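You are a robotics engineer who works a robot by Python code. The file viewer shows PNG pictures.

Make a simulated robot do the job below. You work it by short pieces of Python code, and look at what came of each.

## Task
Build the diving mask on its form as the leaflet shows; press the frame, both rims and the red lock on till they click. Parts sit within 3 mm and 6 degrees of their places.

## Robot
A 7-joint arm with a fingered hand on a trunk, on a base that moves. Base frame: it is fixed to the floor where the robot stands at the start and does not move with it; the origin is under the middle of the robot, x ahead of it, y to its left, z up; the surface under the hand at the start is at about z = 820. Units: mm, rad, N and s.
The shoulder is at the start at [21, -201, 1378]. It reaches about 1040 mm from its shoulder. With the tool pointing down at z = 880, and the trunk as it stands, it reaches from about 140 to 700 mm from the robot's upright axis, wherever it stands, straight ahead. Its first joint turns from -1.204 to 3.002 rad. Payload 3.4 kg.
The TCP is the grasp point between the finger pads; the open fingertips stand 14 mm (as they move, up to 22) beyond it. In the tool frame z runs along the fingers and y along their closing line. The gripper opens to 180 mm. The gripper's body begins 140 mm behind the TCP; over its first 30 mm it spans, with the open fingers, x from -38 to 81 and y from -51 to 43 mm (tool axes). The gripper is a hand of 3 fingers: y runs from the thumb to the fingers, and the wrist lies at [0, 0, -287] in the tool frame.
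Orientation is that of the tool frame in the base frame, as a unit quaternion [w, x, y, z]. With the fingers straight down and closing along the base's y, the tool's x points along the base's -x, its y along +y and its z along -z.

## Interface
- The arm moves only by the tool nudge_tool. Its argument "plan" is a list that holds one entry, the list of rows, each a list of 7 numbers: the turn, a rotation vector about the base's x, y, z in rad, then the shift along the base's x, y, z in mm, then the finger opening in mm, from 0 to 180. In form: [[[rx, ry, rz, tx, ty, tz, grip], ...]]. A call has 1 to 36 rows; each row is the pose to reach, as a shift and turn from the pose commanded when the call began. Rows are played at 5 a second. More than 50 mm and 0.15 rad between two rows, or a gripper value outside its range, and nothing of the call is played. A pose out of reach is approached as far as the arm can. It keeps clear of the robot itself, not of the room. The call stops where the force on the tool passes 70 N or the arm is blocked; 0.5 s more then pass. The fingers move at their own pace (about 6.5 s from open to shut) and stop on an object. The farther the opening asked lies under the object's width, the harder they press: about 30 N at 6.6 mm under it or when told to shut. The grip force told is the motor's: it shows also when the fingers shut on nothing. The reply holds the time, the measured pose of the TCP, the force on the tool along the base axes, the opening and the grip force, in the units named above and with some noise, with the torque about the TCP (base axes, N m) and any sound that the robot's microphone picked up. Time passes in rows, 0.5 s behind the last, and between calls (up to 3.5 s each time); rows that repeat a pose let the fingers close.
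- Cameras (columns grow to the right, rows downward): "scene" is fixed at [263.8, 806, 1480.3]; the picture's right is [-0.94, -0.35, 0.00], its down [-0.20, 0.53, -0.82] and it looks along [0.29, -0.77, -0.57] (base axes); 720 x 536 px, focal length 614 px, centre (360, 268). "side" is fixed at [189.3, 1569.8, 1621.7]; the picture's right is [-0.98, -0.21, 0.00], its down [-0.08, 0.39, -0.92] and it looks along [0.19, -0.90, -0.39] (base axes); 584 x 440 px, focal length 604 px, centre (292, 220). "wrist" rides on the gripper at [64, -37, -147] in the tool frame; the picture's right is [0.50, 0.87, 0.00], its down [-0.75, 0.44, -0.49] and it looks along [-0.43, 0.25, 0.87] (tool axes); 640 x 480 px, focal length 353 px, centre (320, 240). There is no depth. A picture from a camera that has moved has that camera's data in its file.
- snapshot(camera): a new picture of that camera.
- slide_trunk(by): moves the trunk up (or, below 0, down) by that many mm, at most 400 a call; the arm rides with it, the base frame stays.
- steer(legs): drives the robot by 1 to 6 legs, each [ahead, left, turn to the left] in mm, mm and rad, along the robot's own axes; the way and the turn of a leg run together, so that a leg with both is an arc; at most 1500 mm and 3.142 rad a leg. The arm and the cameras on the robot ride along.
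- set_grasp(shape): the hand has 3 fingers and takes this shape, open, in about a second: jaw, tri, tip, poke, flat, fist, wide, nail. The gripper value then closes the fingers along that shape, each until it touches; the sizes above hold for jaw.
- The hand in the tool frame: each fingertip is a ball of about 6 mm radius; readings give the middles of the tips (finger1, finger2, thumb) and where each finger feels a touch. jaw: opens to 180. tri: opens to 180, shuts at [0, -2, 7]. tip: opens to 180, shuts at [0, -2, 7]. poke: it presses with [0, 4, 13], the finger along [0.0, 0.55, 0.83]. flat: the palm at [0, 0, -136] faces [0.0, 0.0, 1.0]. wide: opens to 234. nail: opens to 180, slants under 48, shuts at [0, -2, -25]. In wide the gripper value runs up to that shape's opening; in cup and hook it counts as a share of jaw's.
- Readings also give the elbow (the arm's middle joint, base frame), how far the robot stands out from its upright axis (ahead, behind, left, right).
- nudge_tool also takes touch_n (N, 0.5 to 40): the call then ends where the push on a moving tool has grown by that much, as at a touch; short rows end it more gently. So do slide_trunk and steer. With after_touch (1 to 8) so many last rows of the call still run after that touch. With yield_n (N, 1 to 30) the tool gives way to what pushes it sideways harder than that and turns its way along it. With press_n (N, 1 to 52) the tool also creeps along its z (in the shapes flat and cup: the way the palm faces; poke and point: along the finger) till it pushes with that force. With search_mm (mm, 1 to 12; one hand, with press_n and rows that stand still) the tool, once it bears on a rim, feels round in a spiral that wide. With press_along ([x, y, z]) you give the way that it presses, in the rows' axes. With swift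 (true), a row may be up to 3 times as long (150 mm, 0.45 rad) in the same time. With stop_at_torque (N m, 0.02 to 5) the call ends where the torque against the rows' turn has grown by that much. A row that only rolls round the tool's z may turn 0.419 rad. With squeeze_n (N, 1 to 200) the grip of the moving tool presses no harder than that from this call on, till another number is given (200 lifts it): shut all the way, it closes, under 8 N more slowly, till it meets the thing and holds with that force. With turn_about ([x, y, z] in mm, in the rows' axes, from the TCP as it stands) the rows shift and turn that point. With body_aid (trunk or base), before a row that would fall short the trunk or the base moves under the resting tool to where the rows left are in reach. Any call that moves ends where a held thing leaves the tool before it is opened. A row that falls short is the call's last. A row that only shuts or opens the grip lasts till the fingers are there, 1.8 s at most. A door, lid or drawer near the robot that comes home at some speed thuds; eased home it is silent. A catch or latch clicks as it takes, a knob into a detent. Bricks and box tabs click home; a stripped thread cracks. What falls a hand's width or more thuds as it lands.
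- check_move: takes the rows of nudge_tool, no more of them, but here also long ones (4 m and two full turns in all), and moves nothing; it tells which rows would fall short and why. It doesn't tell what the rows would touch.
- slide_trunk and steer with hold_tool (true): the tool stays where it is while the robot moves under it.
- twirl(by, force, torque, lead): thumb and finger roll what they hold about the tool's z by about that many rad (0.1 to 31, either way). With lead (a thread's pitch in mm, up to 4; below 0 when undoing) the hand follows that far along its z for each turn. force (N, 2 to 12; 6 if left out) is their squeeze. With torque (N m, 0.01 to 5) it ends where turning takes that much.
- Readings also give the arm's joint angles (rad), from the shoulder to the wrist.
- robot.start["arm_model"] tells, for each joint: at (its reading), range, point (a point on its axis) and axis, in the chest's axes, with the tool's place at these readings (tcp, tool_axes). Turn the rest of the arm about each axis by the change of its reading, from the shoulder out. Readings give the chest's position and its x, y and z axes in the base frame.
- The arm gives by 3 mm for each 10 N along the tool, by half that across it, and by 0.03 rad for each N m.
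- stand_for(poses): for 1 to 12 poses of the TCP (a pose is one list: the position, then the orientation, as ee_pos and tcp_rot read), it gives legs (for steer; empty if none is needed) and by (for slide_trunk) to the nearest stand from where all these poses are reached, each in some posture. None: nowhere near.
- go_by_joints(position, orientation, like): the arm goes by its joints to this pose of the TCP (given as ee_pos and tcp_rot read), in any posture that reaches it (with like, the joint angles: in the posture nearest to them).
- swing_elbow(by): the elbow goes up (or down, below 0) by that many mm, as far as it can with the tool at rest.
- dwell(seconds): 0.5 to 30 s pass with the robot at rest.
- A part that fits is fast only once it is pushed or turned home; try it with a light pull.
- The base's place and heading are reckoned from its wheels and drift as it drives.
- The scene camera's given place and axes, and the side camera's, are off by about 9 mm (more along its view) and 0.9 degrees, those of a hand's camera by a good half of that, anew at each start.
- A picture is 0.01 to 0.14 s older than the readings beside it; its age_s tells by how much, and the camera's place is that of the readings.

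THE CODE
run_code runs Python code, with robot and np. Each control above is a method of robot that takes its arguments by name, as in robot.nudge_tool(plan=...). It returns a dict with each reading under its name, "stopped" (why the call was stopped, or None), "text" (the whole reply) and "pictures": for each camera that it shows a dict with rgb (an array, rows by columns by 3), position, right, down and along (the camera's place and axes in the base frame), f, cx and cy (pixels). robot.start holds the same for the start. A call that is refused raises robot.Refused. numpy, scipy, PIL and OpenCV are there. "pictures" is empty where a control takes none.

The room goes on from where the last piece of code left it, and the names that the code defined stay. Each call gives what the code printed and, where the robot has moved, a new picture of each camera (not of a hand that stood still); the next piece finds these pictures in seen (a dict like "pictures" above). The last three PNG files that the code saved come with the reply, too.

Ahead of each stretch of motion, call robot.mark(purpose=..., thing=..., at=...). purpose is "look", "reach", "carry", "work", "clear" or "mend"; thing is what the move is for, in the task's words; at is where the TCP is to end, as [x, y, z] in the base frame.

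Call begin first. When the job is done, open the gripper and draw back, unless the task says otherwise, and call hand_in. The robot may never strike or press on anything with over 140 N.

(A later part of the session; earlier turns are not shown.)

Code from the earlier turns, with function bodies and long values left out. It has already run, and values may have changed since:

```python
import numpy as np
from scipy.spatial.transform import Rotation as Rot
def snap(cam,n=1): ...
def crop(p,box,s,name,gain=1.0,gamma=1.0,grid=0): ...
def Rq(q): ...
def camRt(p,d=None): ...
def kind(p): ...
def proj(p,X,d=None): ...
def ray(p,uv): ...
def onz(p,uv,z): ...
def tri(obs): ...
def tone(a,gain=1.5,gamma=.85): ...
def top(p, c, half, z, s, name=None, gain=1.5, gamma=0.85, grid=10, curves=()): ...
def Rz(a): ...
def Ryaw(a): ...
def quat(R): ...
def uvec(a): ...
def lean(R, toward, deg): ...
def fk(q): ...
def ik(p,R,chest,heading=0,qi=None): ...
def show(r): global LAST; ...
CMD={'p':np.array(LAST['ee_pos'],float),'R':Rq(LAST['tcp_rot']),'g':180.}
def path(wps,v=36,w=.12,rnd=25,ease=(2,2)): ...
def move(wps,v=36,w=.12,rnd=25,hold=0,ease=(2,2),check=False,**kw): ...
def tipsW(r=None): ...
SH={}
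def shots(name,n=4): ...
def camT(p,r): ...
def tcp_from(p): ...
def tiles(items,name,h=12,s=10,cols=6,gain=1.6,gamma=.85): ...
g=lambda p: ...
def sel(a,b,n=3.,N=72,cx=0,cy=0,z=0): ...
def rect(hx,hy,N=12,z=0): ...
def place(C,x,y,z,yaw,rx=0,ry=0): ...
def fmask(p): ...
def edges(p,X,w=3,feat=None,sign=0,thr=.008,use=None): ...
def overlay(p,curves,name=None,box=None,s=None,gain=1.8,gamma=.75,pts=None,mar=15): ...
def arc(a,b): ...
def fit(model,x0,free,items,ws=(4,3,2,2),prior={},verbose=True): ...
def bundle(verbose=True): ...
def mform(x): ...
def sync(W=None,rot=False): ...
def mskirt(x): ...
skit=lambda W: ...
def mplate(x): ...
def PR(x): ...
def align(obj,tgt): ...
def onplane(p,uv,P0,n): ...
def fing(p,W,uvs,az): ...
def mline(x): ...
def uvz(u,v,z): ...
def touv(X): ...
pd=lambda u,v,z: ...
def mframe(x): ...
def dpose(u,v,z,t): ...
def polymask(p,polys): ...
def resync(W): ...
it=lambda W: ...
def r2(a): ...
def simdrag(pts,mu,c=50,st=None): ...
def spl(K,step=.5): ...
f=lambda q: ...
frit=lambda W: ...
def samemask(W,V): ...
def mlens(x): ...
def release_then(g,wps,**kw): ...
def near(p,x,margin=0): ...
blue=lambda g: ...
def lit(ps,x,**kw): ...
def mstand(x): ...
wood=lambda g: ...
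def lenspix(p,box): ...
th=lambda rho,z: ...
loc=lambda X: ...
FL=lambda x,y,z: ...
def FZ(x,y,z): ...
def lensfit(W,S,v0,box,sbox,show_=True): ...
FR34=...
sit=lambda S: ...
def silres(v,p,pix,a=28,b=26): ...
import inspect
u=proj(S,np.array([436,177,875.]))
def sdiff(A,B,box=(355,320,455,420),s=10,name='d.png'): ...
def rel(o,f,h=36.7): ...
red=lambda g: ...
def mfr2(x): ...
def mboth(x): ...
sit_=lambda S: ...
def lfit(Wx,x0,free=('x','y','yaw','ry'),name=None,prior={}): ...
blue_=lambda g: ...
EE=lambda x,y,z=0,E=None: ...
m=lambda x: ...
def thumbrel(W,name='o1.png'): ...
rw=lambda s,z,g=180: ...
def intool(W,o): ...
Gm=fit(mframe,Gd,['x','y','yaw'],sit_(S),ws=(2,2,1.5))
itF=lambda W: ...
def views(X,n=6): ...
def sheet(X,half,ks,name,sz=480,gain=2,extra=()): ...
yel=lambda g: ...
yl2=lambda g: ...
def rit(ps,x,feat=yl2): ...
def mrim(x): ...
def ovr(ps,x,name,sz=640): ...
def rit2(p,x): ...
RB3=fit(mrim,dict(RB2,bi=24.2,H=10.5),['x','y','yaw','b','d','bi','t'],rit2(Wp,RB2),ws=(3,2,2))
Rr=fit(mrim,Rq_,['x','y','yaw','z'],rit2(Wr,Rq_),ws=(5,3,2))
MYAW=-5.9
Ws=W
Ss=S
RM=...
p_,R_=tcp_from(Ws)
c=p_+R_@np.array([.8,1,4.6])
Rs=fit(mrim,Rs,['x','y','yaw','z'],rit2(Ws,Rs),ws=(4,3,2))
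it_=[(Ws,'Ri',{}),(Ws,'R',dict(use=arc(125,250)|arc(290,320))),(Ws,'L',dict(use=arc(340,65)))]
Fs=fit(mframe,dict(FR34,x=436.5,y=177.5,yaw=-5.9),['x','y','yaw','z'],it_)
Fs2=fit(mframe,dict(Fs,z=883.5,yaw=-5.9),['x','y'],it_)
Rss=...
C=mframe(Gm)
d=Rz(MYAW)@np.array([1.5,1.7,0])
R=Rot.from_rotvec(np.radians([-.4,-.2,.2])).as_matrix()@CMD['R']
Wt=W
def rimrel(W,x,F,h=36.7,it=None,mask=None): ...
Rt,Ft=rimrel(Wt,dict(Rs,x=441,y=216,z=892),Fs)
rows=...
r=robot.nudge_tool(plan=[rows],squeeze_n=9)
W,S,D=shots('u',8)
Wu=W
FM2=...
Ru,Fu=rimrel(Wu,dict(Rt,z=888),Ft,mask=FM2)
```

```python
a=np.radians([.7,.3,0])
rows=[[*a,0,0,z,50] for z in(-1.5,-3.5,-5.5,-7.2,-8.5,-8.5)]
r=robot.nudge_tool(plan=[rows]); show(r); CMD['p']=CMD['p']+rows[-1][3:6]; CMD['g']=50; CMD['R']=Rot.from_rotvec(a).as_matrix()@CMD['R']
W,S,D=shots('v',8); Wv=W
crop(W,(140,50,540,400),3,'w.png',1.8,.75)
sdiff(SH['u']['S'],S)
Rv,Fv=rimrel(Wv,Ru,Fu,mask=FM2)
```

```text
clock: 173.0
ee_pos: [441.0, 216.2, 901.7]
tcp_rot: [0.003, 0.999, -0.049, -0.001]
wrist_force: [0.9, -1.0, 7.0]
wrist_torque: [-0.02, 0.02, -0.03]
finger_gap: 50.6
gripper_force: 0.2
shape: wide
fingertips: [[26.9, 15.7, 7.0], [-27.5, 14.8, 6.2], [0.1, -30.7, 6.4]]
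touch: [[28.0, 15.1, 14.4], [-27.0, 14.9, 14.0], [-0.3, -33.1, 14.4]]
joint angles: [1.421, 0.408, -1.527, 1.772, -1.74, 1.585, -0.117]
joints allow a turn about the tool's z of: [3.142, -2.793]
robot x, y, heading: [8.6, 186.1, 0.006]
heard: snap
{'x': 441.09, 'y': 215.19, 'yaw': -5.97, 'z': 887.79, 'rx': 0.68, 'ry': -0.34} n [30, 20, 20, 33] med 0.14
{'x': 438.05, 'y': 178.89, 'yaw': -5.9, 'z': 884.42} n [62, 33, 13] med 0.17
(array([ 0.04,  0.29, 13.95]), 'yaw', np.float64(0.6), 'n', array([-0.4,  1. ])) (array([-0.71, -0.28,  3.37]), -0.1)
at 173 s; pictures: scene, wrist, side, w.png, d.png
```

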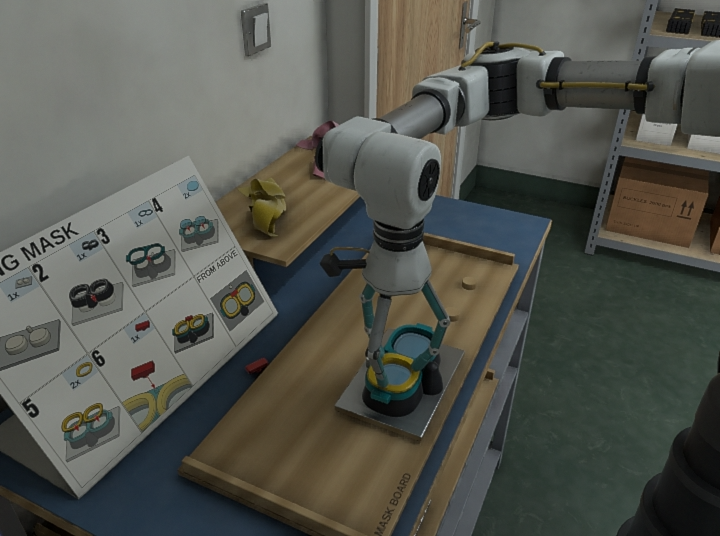

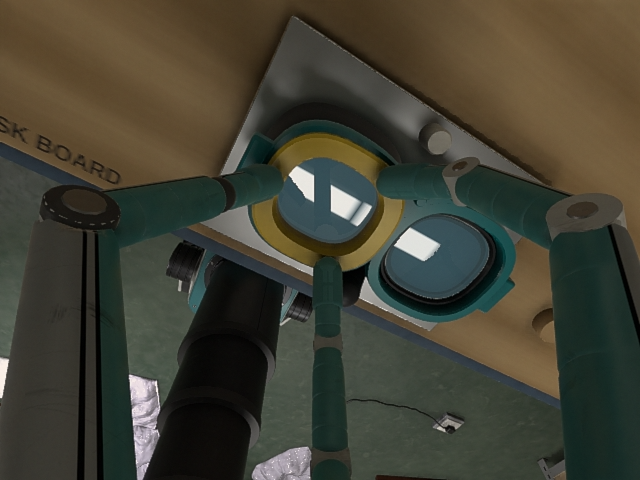

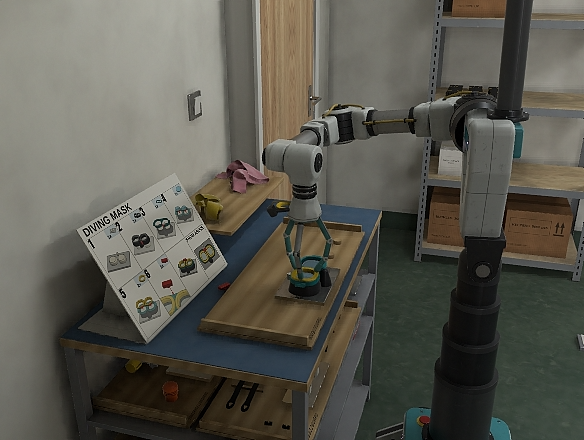

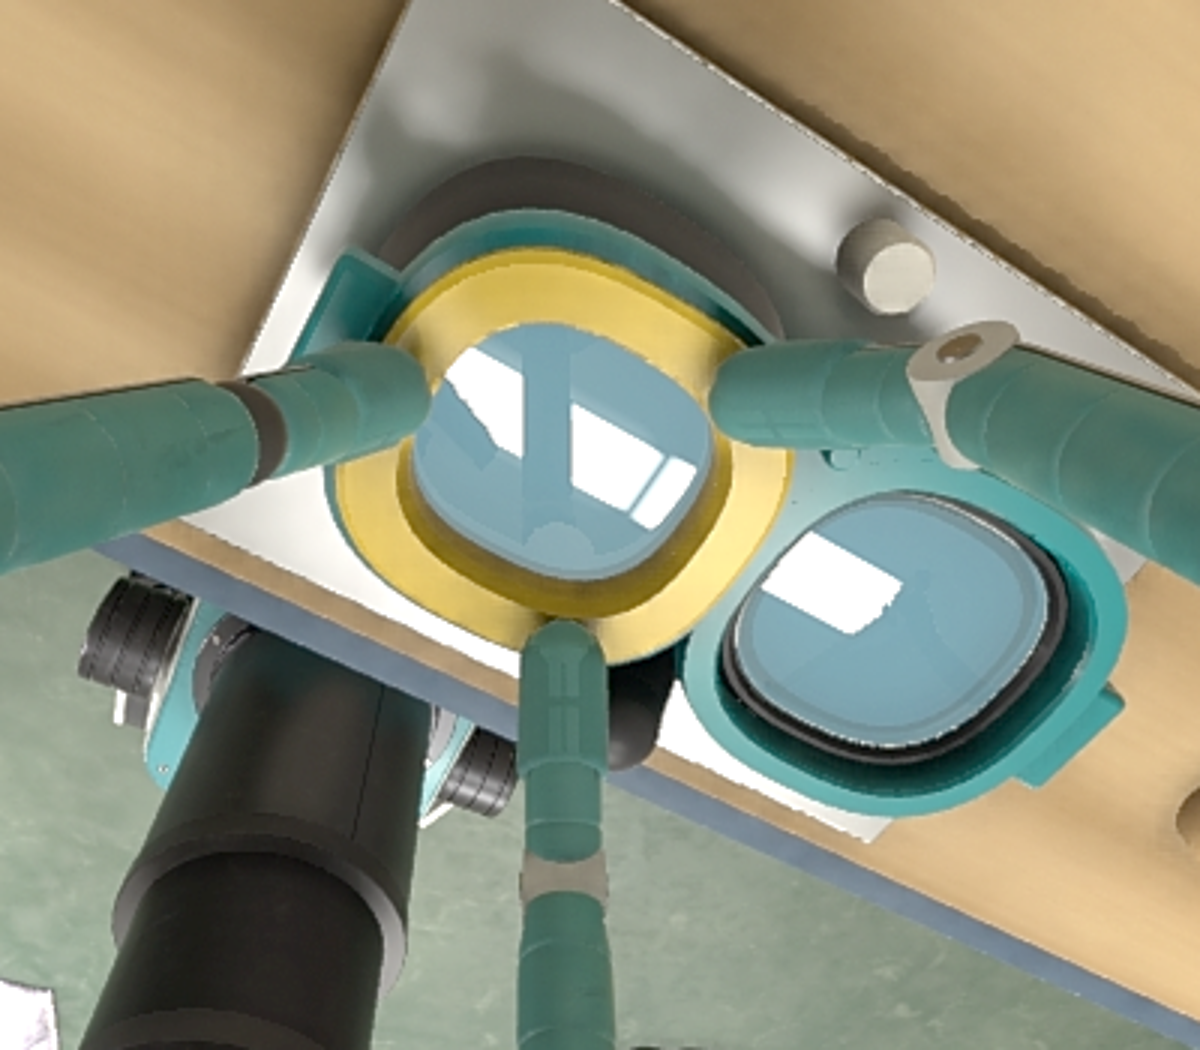

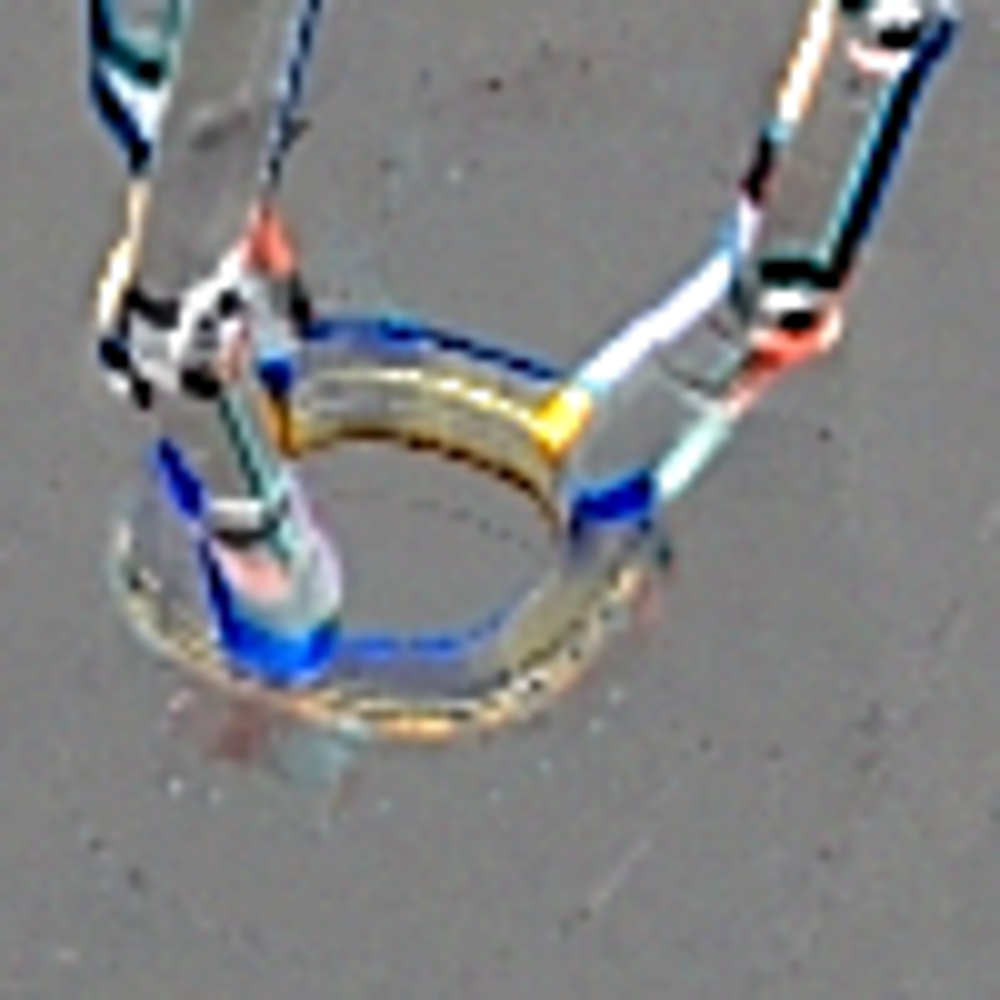

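```python
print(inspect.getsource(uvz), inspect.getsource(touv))
CMD['p']=np.array([441.2,215.5,899.3])
R=Ryaw(204.8); tgt=uvz(577,-327,860)
robot.mark(purpose='reach',thing='second yellow rim',at=uvz(577,-327,836).round(1).tolist())
wps=[(CMD['p']+[2,-4,26],None,60),(uvz(460,120,930),Ryaw(184),110),(uvz(570,-305,905),R,110),(tgt,R,110)]
move(wps,v=46,rnd=30,check=True)
move(wps,v=46,rnd=30)
W,S,D=shots('w',8); Ww=W
RA_=dict(RB3,x=619.5,y=-385,z=830.5,yaw=84.6)
RA_=fit(mrim,RA_,['x','y','yaw'],rit2(Ww,RA_),ws=(7,4,3,2)); print(touv(PR(RA_)[0]),[touv(t) for t in tipsW()],touv(tcp_from(Ww)[0]))
overlay(Ww,list(mrim(RA_).values()),'o1.png',gain=1.5)
uu=proj(S,uvz(620,-327,870)); crop(S,(int(uu[0])-70,int(uu[1])-60,int(uu[0])+70,int(uu[1])+50),8,'s.png',1.8,.8)
```

```text
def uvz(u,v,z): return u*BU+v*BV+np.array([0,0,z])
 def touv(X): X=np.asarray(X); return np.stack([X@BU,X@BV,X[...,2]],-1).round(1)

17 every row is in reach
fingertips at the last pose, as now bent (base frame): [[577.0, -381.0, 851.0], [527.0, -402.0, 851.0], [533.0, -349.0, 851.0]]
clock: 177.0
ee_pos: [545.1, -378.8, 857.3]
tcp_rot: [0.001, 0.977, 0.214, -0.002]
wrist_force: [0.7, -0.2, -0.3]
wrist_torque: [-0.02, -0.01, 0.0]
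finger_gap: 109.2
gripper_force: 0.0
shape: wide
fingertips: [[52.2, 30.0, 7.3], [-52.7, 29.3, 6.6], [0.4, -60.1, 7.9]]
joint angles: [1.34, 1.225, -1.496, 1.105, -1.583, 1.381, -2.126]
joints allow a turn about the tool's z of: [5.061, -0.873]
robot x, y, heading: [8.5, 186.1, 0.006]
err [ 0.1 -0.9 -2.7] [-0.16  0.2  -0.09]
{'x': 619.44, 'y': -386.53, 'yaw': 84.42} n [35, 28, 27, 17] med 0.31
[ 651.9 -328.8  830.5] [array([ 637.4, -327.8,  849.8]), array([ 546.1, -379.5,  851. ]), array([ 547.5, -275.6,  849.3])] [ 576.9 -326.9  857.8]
at 177 s; pictures: scene, wrist, side, o1.png, s.png
```

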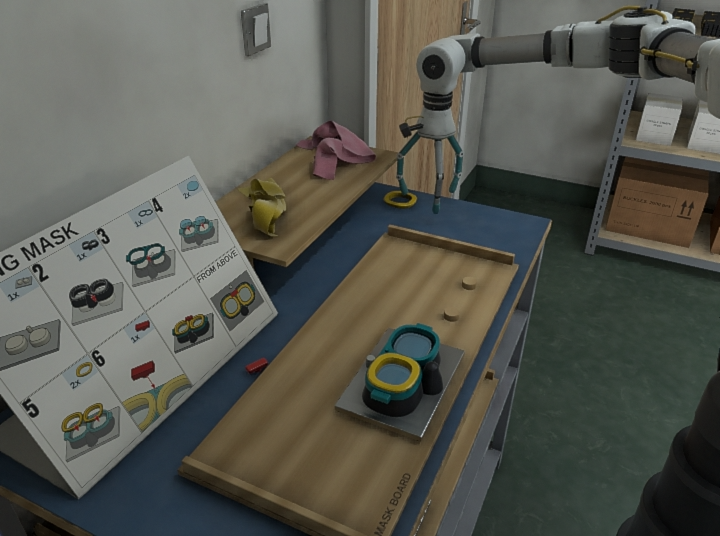

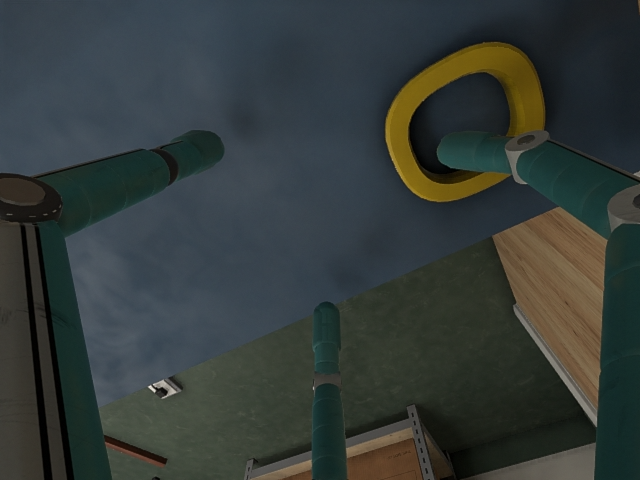

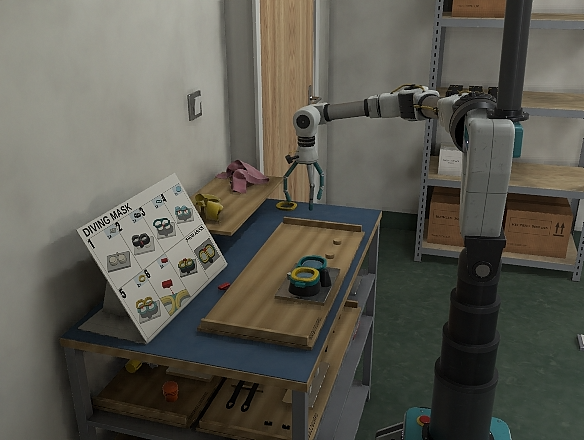

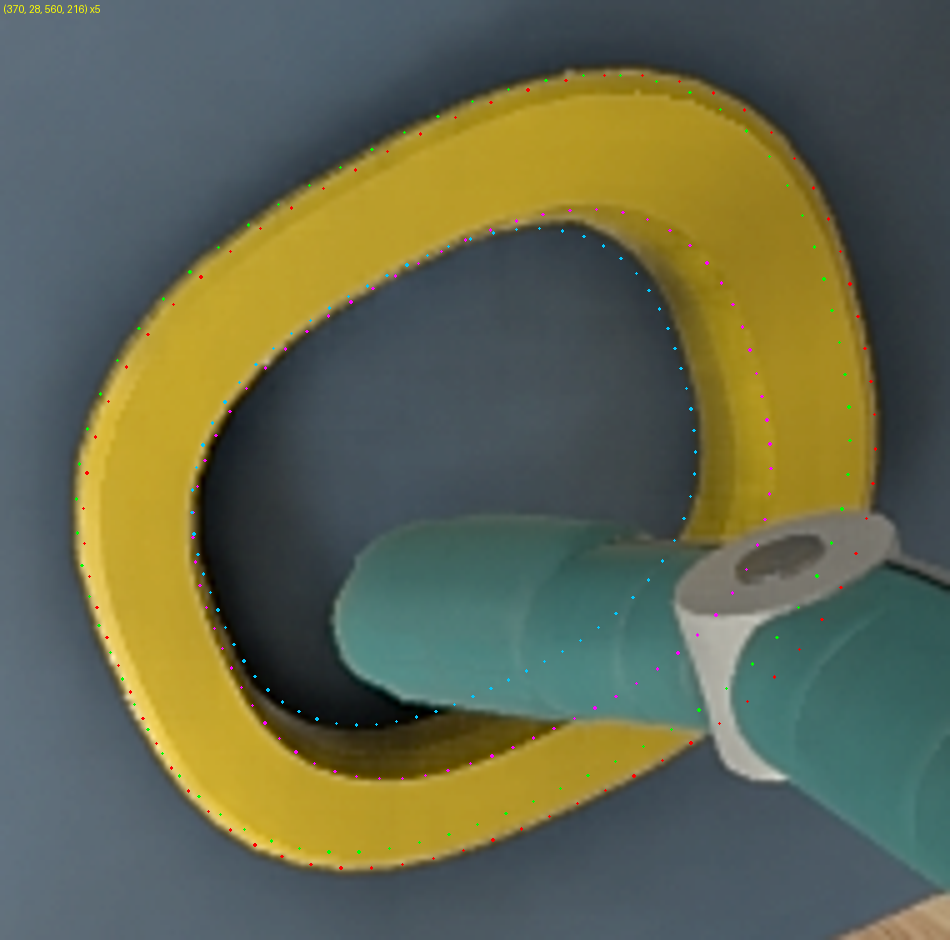

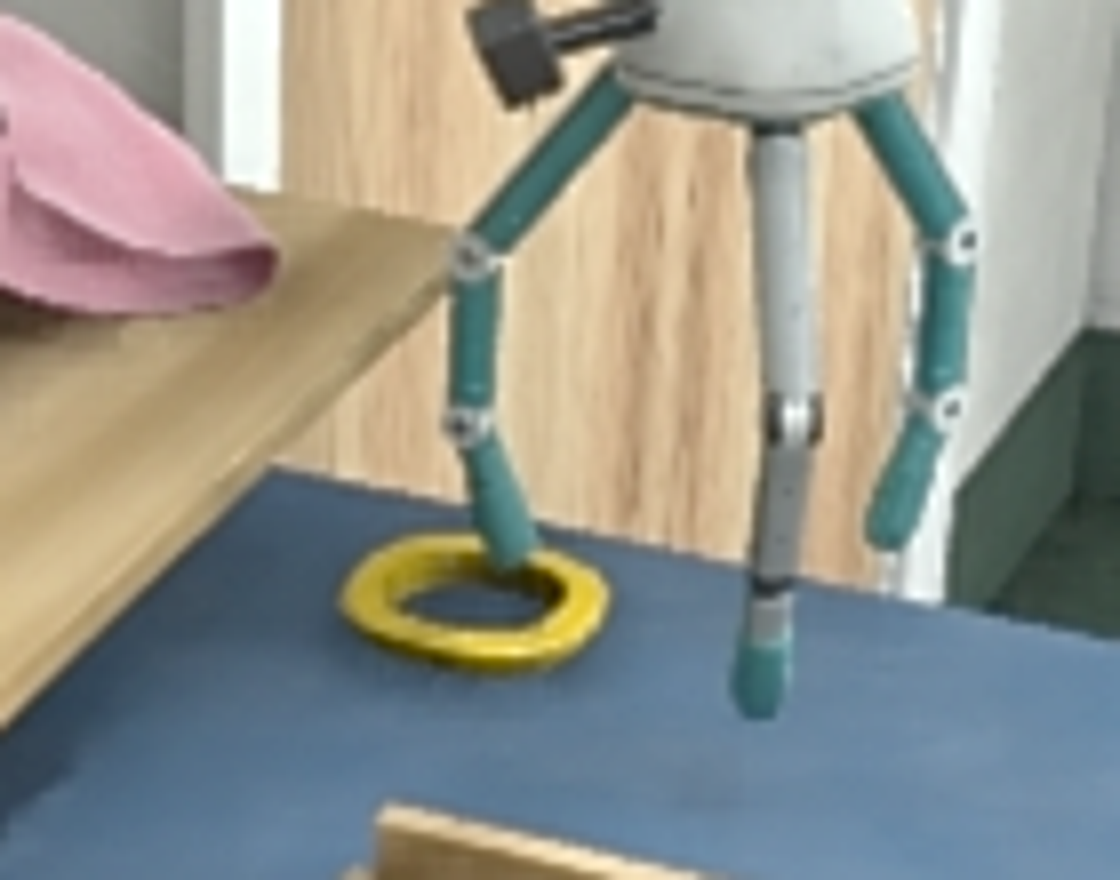

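```python
CMD['p']=uvz(577,-327.3,857.9)
robot.mark(purpose='work',thing='second yellow rim',at=uvz(509,-328,836).round(1).tolist())
move([(uvz(577,-328,836.2),R,110),(uvz(509,-328,836.2),R,110)],v=13,rnd=5,ease=(1,2))
robot.mark(purpose='reach',thing='second yellow rim',at=uvz(588,-328,836).round(1).tolist())
move([(uvz(516,-328,855),R,110),(uvz(560,-328,856),R,110),(uvz(588,-328,853),R,86)],v=24,rnd=9,ease=(1,2))
W,S,D=shots('x',8); Wx=W
c=uvz(588,-328,830.5)
RA2=dict(RA_,x=c[0],y=c[1])
RA2=fit(mrim,RA2,['x','y','yaw'],rit2(Wx,RA2),ws=(9,6,4,3,2)); print(intool(Wx,RA2),touv(PR(RA2)[0]),touv(tcp_from(Wx)[0]))
RA3=fit(mrim,RA2,['x','y','yaw','z'],rit2(Wx,RA2),ws=(3,2)); print(intool(Wx,RA3))
overlay(Wx,list(mrim(RA3).values()),'o1.png',gain=1.5)
```

```text
clock: 179.9
ee_pos: [477.4, -371.5, 835.4]
tcp_rot: [0.001, 0.977, 0.214, -0.002]
wrist_force: [-0.5, -0.1, 0.1]
wrist_torque: [-0.01, -0.01, 0.02]
finger_gap: 109.2
gripper_force: 0.1
shape: wide
fingertips: [[52.2, 30.0, 7.3], [-52.7, 29.3, 6.6], [0.4, -60.1, 7.9]]
joint angles: [1.255, 1.391, -1.497, 1.351, -1.583, 1.299, -2.044]
joints allow a turn about the tool's z of: [5.061, -0.873]
robot x, y, heading: [8.5, 186.1, 0.006]
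err [ 0.2  1.3 -0.8] [-0.16  0.2  -0.09]
clock: 181.7
ee_pos: [556.9, -379.4, 854.7]
tcp_rot: [0.001, 0.977, 0.214, -0.002]
wrist_force: [-0.1, -0.4, 0.1]
wrist_torque: [-0.02, -0.01, 0.02]
finger_gap: 82.9
gripper_force: 0.0
shape: wide
fingertips: [[41.3, 24.2, 6.3], [-40.3, 23.8, 7.5], [-0.2, -47.6, 6.9]]
joint angles: [1.349, 1.194, -1.51, 1.056, -1.576, 1.375, -2.143]
joints allow a turn about the tool's z of: [5.061, -0.698]
robot x, y, heading: [8.6, 186.1, 0.006]
err [1.  0.5 1.7] [-0.16  0.2  -0.09]
{'x': 556.74, 'y': -377.8, 'yaw': 87.03} n [48, 24, 24, 42] med 0.23
(array([ 2.01, -0.39, 22.88]), 'yaw', np.float64(-62.1), 'n', array([-0.3, -0. ])) [ 588.7 -325.8  830.5] [ 587.2 -327.1  853.4]
{'x': 556.7, 'y': -377.83, 'yaw': 86.99, 'z': 830.39} n [48, 24, 24, 43] med 0.22
(array([ 1.96, -0.39, 22.99]), 'yaw', np.float64(-62.1), 'n', array([-0.3, -0. ]))
at 182 s; pictures: scene, wrist, side, o1.png
```

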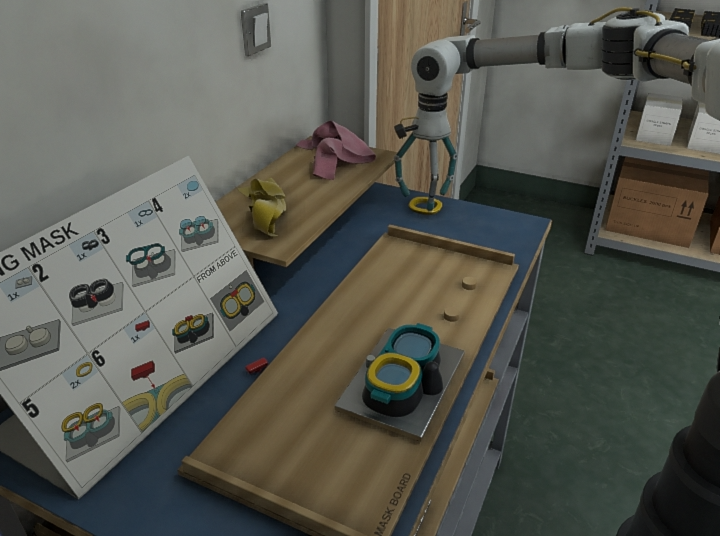

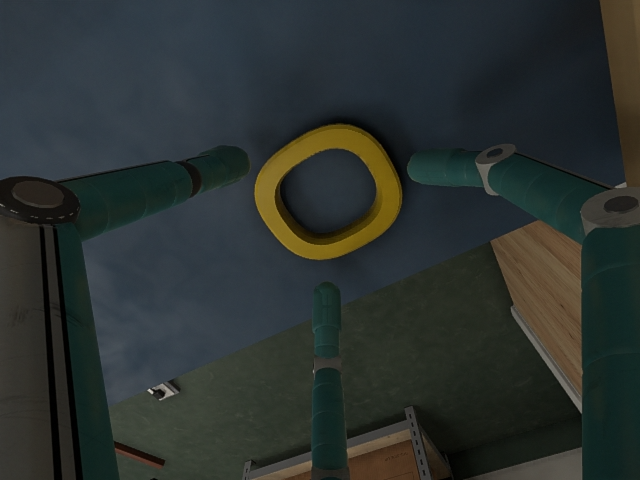

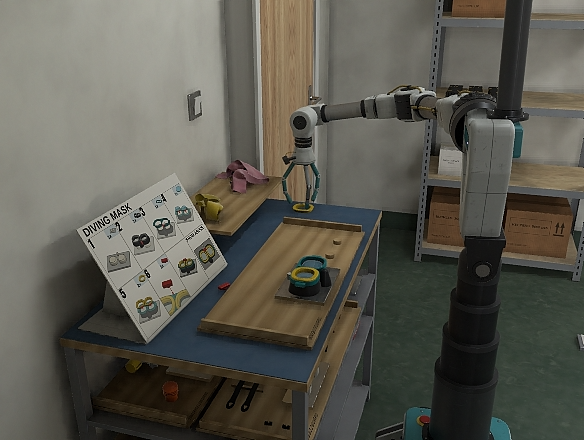

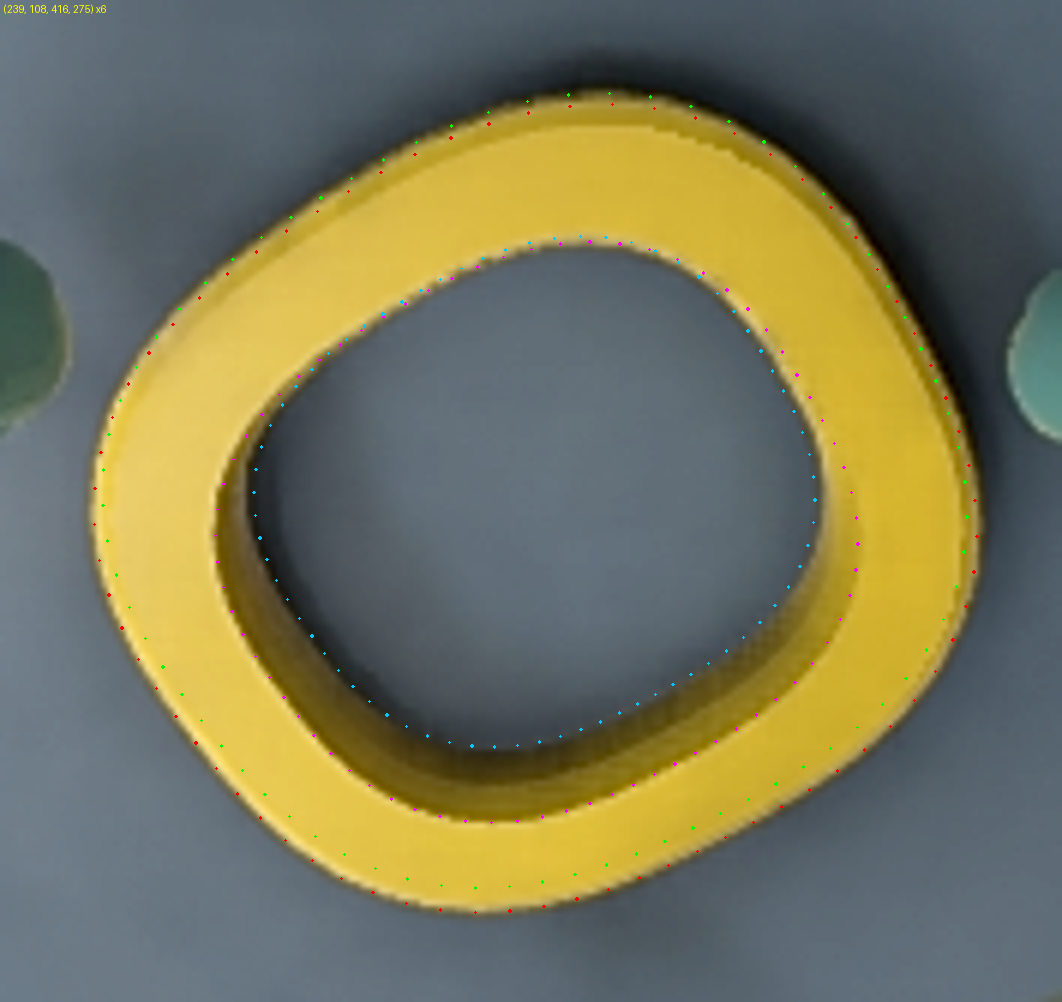

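```python
resync(Wx)
R=lean(Ryaw(207.1),117,.5)
tgt=CMD['p']+CMD['R']@np.array([1.3,-.9,18.3])
move([(tgt+[0,0,9],R,84),(tgt,R,79)],v=8,rnd=4,ease=(0,1))
W=snap('wrist',6)
RA4=fit(mrim,RA3,['x','y','yaw','z'],rit2(W,RA3),ws=(5,3,2)); c=intool(W,RA4)[0]; print(intool(W,RA4))
if abs(c[2]-4.5)<1.8 and np.hypot(c[0]-.7,c[1]-.5)<2.5:
    dz=float(np.clip(4.5-c[2],-.6,1.5))
    rows=([[0,0,0,0,0,dz,79]] if abs(dz)>.5 else [])+[[0,0,0,0,0,dz if abs(dz)>.5 else 0,65]]
    r=robot.nudge_tool(plan=[rows],squeeze_n=3); show(r); CMD['p']=CMD['p']+rows[-1][3:6]; CMD['g']=65
W,S,D=shots('y',8); Wy=W; polymask(Wy,RM)
Ry=fit(mrim,RA4,['x','y','yaw','z'],rit2(Wy,RA4),ws=(5,3,2)); print(intool(Wy,Ry),tcp_from(Wy)[0])
overlay(Wy,list(mrim(Ry).values()),'o1.png',box=(190,100,460,330),s=4,gain=1.5)
sit2=lambda S:[(S,'L',dict(use=arc(340,40))),(S,'R',dict(use=arc(190,250)|arc(290,10))),(S,'Ri',dict(use=arc(120,190)))]
Gy=fit(mframe,Gm,['x','y'],sit2(S),ws=(2,2,1.5)); Gy0=fit(mframe,Gm,['x','y'],sit2(SH['m']['S']),ws=(2,2,1.5))
Rys=fit(mrim,dict(Rss,x=439.2,y=216,z=887),['x','y'],[(S,'t',dict(use=arc(150,10),feat=yl2,sign=-1)),(S,'it',dict(use=arc(195,10),feat=red,sign=1)),(S,'it',dict(use=arc(20,180),feat=yl2,sign=1))],ws=(3,2,2)); print(rel(Rys,Gm))
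```

```text
clock: 182.9
ee_pos: [559.2, -377.9, 835.0]
tcp_rot: [0.004, 0.972, 0.234, 0.002]
wrist_force: [0.2, 0.2, 0.1]
wrist_torque: [0.04, -0.01, -0.02]
finger_gap: 78.8
gripper_force: 0.1
shape: wide
fingertips: [[38.9, 22.7, 7.5], [-40.7, 23.1, 6.5], [-0.4, -45.7, 7.7]]
joint angles: [1.316, 1.185, -1.511, 1.051, -1.574, 1.33, -2.176]
joints allow a turn about the tool's z of: [5.061, -0.698]
robot x, y, heading: [8.5, 186.1, 0.006]
err [ 2.4  0.2 -0.4] [ 0.05 -0.1  -0.03]
{'x': 555.82, 'y': -377.77, 'yaw': 87.68, 'z': 831.86} n [42, 24, 22, 43] med 0.27
(array([-0.32,  0.82,  3.73]), 'yaw', np.float64(-60.8), 'n', array([0.1, 0.5]))
clock: 183.8
ee_pos: [557.2, -377.2, 835.9]
tcp_rot: [0.004, 0.972, 0.233, 0.002]
wrist_force: [0.1, -0.4, -0.4]
wrist_torque: [0.0, 0.0, -0.02]
finger_gap: 68.6
gripper_force: 3.2
shape: wide
fingertips: [[35.0, 19.9, 6.4], [-36.3, 20.4, 7.2], [0.4, -39.8, 6.2]]
touch: [[30.0, 17.5, 7.1], [-31.3, 17.8, 6.9], [-0.4, -35.1, 6.8]]
joint angles: [1.316, 1.185, -1.511, 1.051, -1.574, 1.332, -2.176]
joints allow a turn about the tool's z of: [5.061, -0.698]
robot x, y, heading: [8.5, 186.1, 0.006]
{'x': 559.54, 'y': -377.23, 'yaw': 87.48, 'z': 832.24} n [40, 22, 22, 44] med 0.25
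(array([0.58, 0.58, 4.2 ]), 'yaw', np.float64(-60.6), 'n', array([0.2, 0.6])) [ 558.73219611 -376.93894067  836.42940841]
{'x': 435.27, 'y': 180.07} n [10, 28, 9] med 0.12
{'x': 435.53, 'y': 180.0} n [12, 28, 13] med 0.19
{'x': 439.29, 'y': 215.35} n [45, 36, 30] med 0.11
(array([ 0.18, -0.74,  3.49]), -0.3)
at 184 s; pictures: scene, wrist, side, o1.png
```

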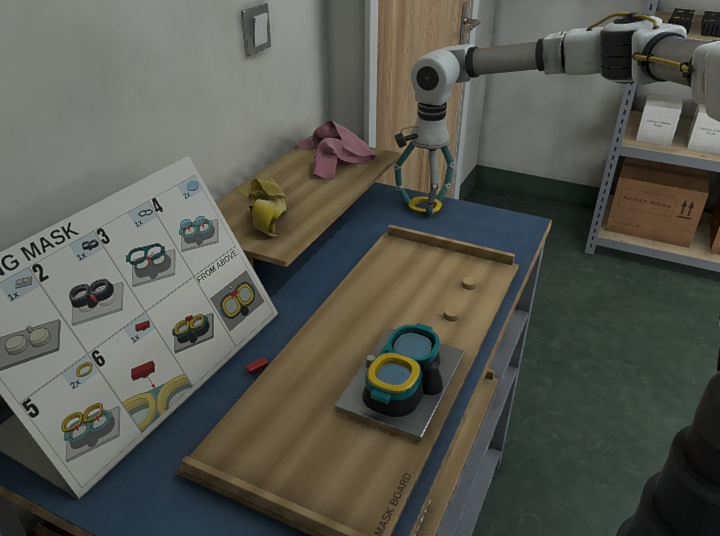

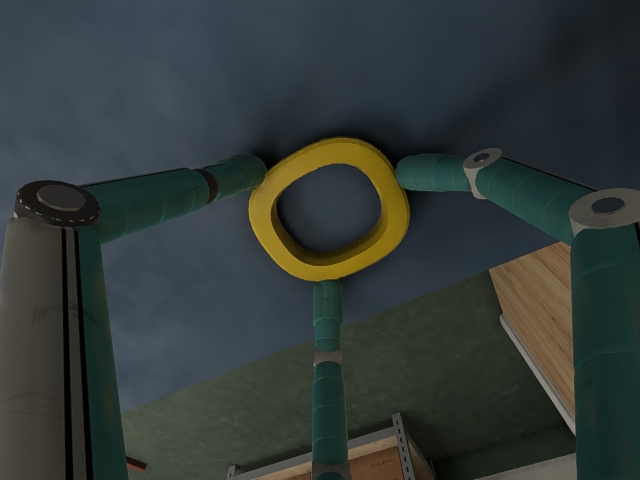

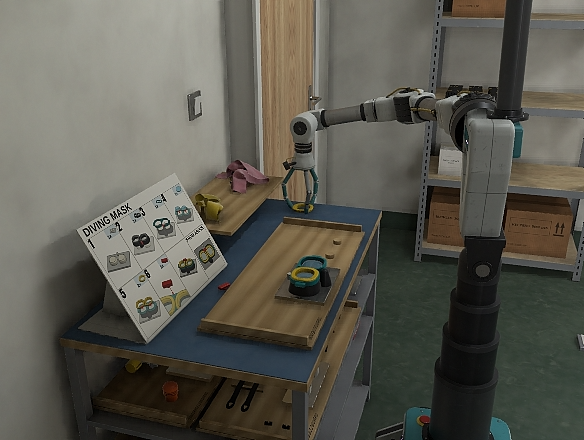

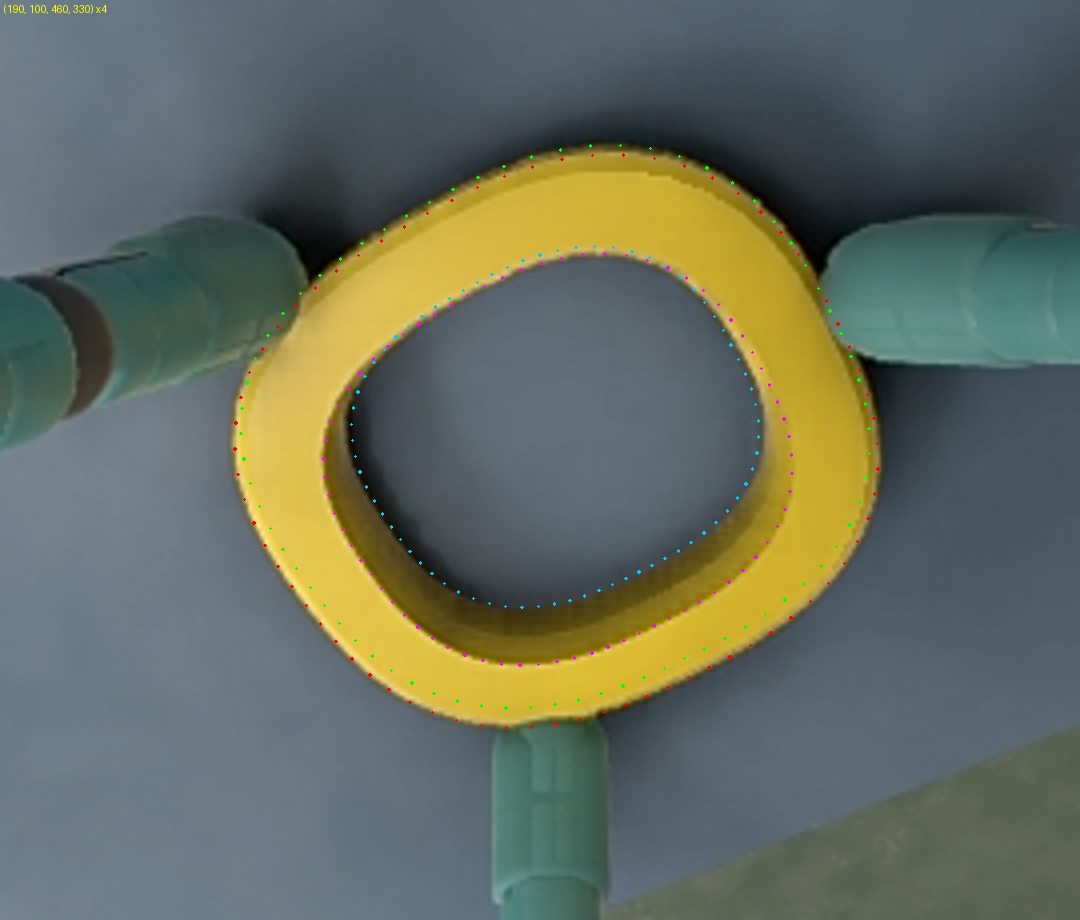

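```python
resync(Wy)
ER=np.array([433.2,141.4,883.5])
R=Rz(MYAW-87.5)@CMD['R']
tgt=ER-R@np.array([.6,.6,0]); tgt[2]=902
robot.mark(purpose='carry',thing='second yellow rim',at=[*tgt[:2].round(1),896])
wps=[(CMD['p']+[-4,0,34],None,65),(np.array([520,-250,902.]),Rz(-22)@CMD['R'],65),(tgt+[4,-22,10],R,65),(tgt,R,65)]
move(wps,v=44,w=.14,rnd=22,check=True)
move(wps,v=44,w=.14,rnd=22)
W,S,D=shots('z',8); Wz=W
crop(W,(140,50,520,400),3.2,'w.png',1.8,.75)
itR=lambda W:[(W,'L',dict(use=arc(345,50))),(W,'R',dict(use=arc(125,250)|arc(290,20))),(W,'Ri',dict(use=arc(260,20)))]
p_,R_=tcp_from(Wz); c=p_+R_@np.array([.6,.6,4.2])
Rz_,Fz=rimrel(Wz,dict(Ry,x=c[0],y=c[1],z=c[2],yaw=-5.9),dict(FR34,x=436.8,y=177.8,yaw=-5.9),h=-36.7,it=itR)
RL=fit(mrim,dict(Rv,x=440.5,y=214.3,z=887,rx=0,ry=0),['x','y','z'],rit2(Wz,Rv),ws=(5,3,2)); print(rel(RL,Fz))
Rzs=fit(mrim,dict(Rz_,x=432,y=143,z=898.3,rx=0,ry=0),['x','y'],[(S,'t',dict(use=arc(170,10),feat=yl2,sign=-1)),(S,'it',dict(use=arc(215,10),feat=red,sign=1)),(S,'it',dict(use=arc(40,110),feat=yl2,sign=1))],ws=(3,2,2)); print(rel(Rzs,Gm,-36.7))
C=mframe(Fz);overlay(Wz,[C['L'],C['Ri'],C['R'],mrim(Rz_)['t'],mrim(Rz_)['it'],mrim(RL)['it']],'o1.png',box=(160,90,450,350),s=4)
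C=mframe(Gm);overlay(S,[C['L'],C['Ri'],C['R'],mrim(Rzs)['t'],mrim(Rzs)['it']],'o2.png',box=(365,305,455,400),s=11)
```

```text
16 every row is in reach
fingertips at the last pose, as now bent (base frame): [[429.0, 102.0, 895.0], [399.0, 166.0, 895.0], [470.0, 158.0, 894.0]]
clock: 187.7
ee_pos: [434.7, 143.1, 902.2]
tcp_rot: [0.004, 0.837, -0.546, -0.006]
wrist_force: [0.1, -0.4, 0.8]
wrist_torque: [0.02, -0.02, -0.01]
finger_gap: 68.2
gripper_force: 3.0
shape: wide
fingertips: [[34.9, 21.1, 6.6], [-35.2, 21.1, 6.7], [0.4, -39.8, 6.2]]
touch: [[30.7, 18.1, 7.0], [-31.8, 18.2, 7.5], [0.1, -34.7, 7.2]]
joint angles: [1.398, 0.606, -1.501, 1.892, -1.733, 1.588, 0.866]
joints allow a turn about the tool's z of: [2.094, -3.84]
robot x, y, heading: [8.6, 186.1, 0.006]
err [1.2 0.9 0.2] [0.19 0.37 0.06]
{'x': 433.32, 'y': 143.17, 'yaw': -5.13, 'z': 898.93, 'rx': 0.24, 'ry': 0.9} n [40, 21, 24, 42] med 0.31
{'x': 436.55, 'y': 178.21, 'yaw': -4.21, 'z': 885.69} n [7, 21, 1] med 0.25
(array([0.77, 0.58, 3.97]), 'yaw', np.float64(-61.1), 'n', array([0.3, 0.1])) (array([-0.65,  1.51, 13.25]), -0.9)
{'x': 441.1, 'y': 215.17, 'z': 888.27} n [41, 1, 30, 40] med 0.26
(array([1.82, 0.49, 2.58]), -1.8)
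{'x': 431.19, 'y': 144.61} n [41, 30, 15] med 0.23
(array([-0.76,  1.46, 14.79]), 0.6)
at 188 s; pictures: scene, wrist, side, w.png, o1.png, o2.png
```

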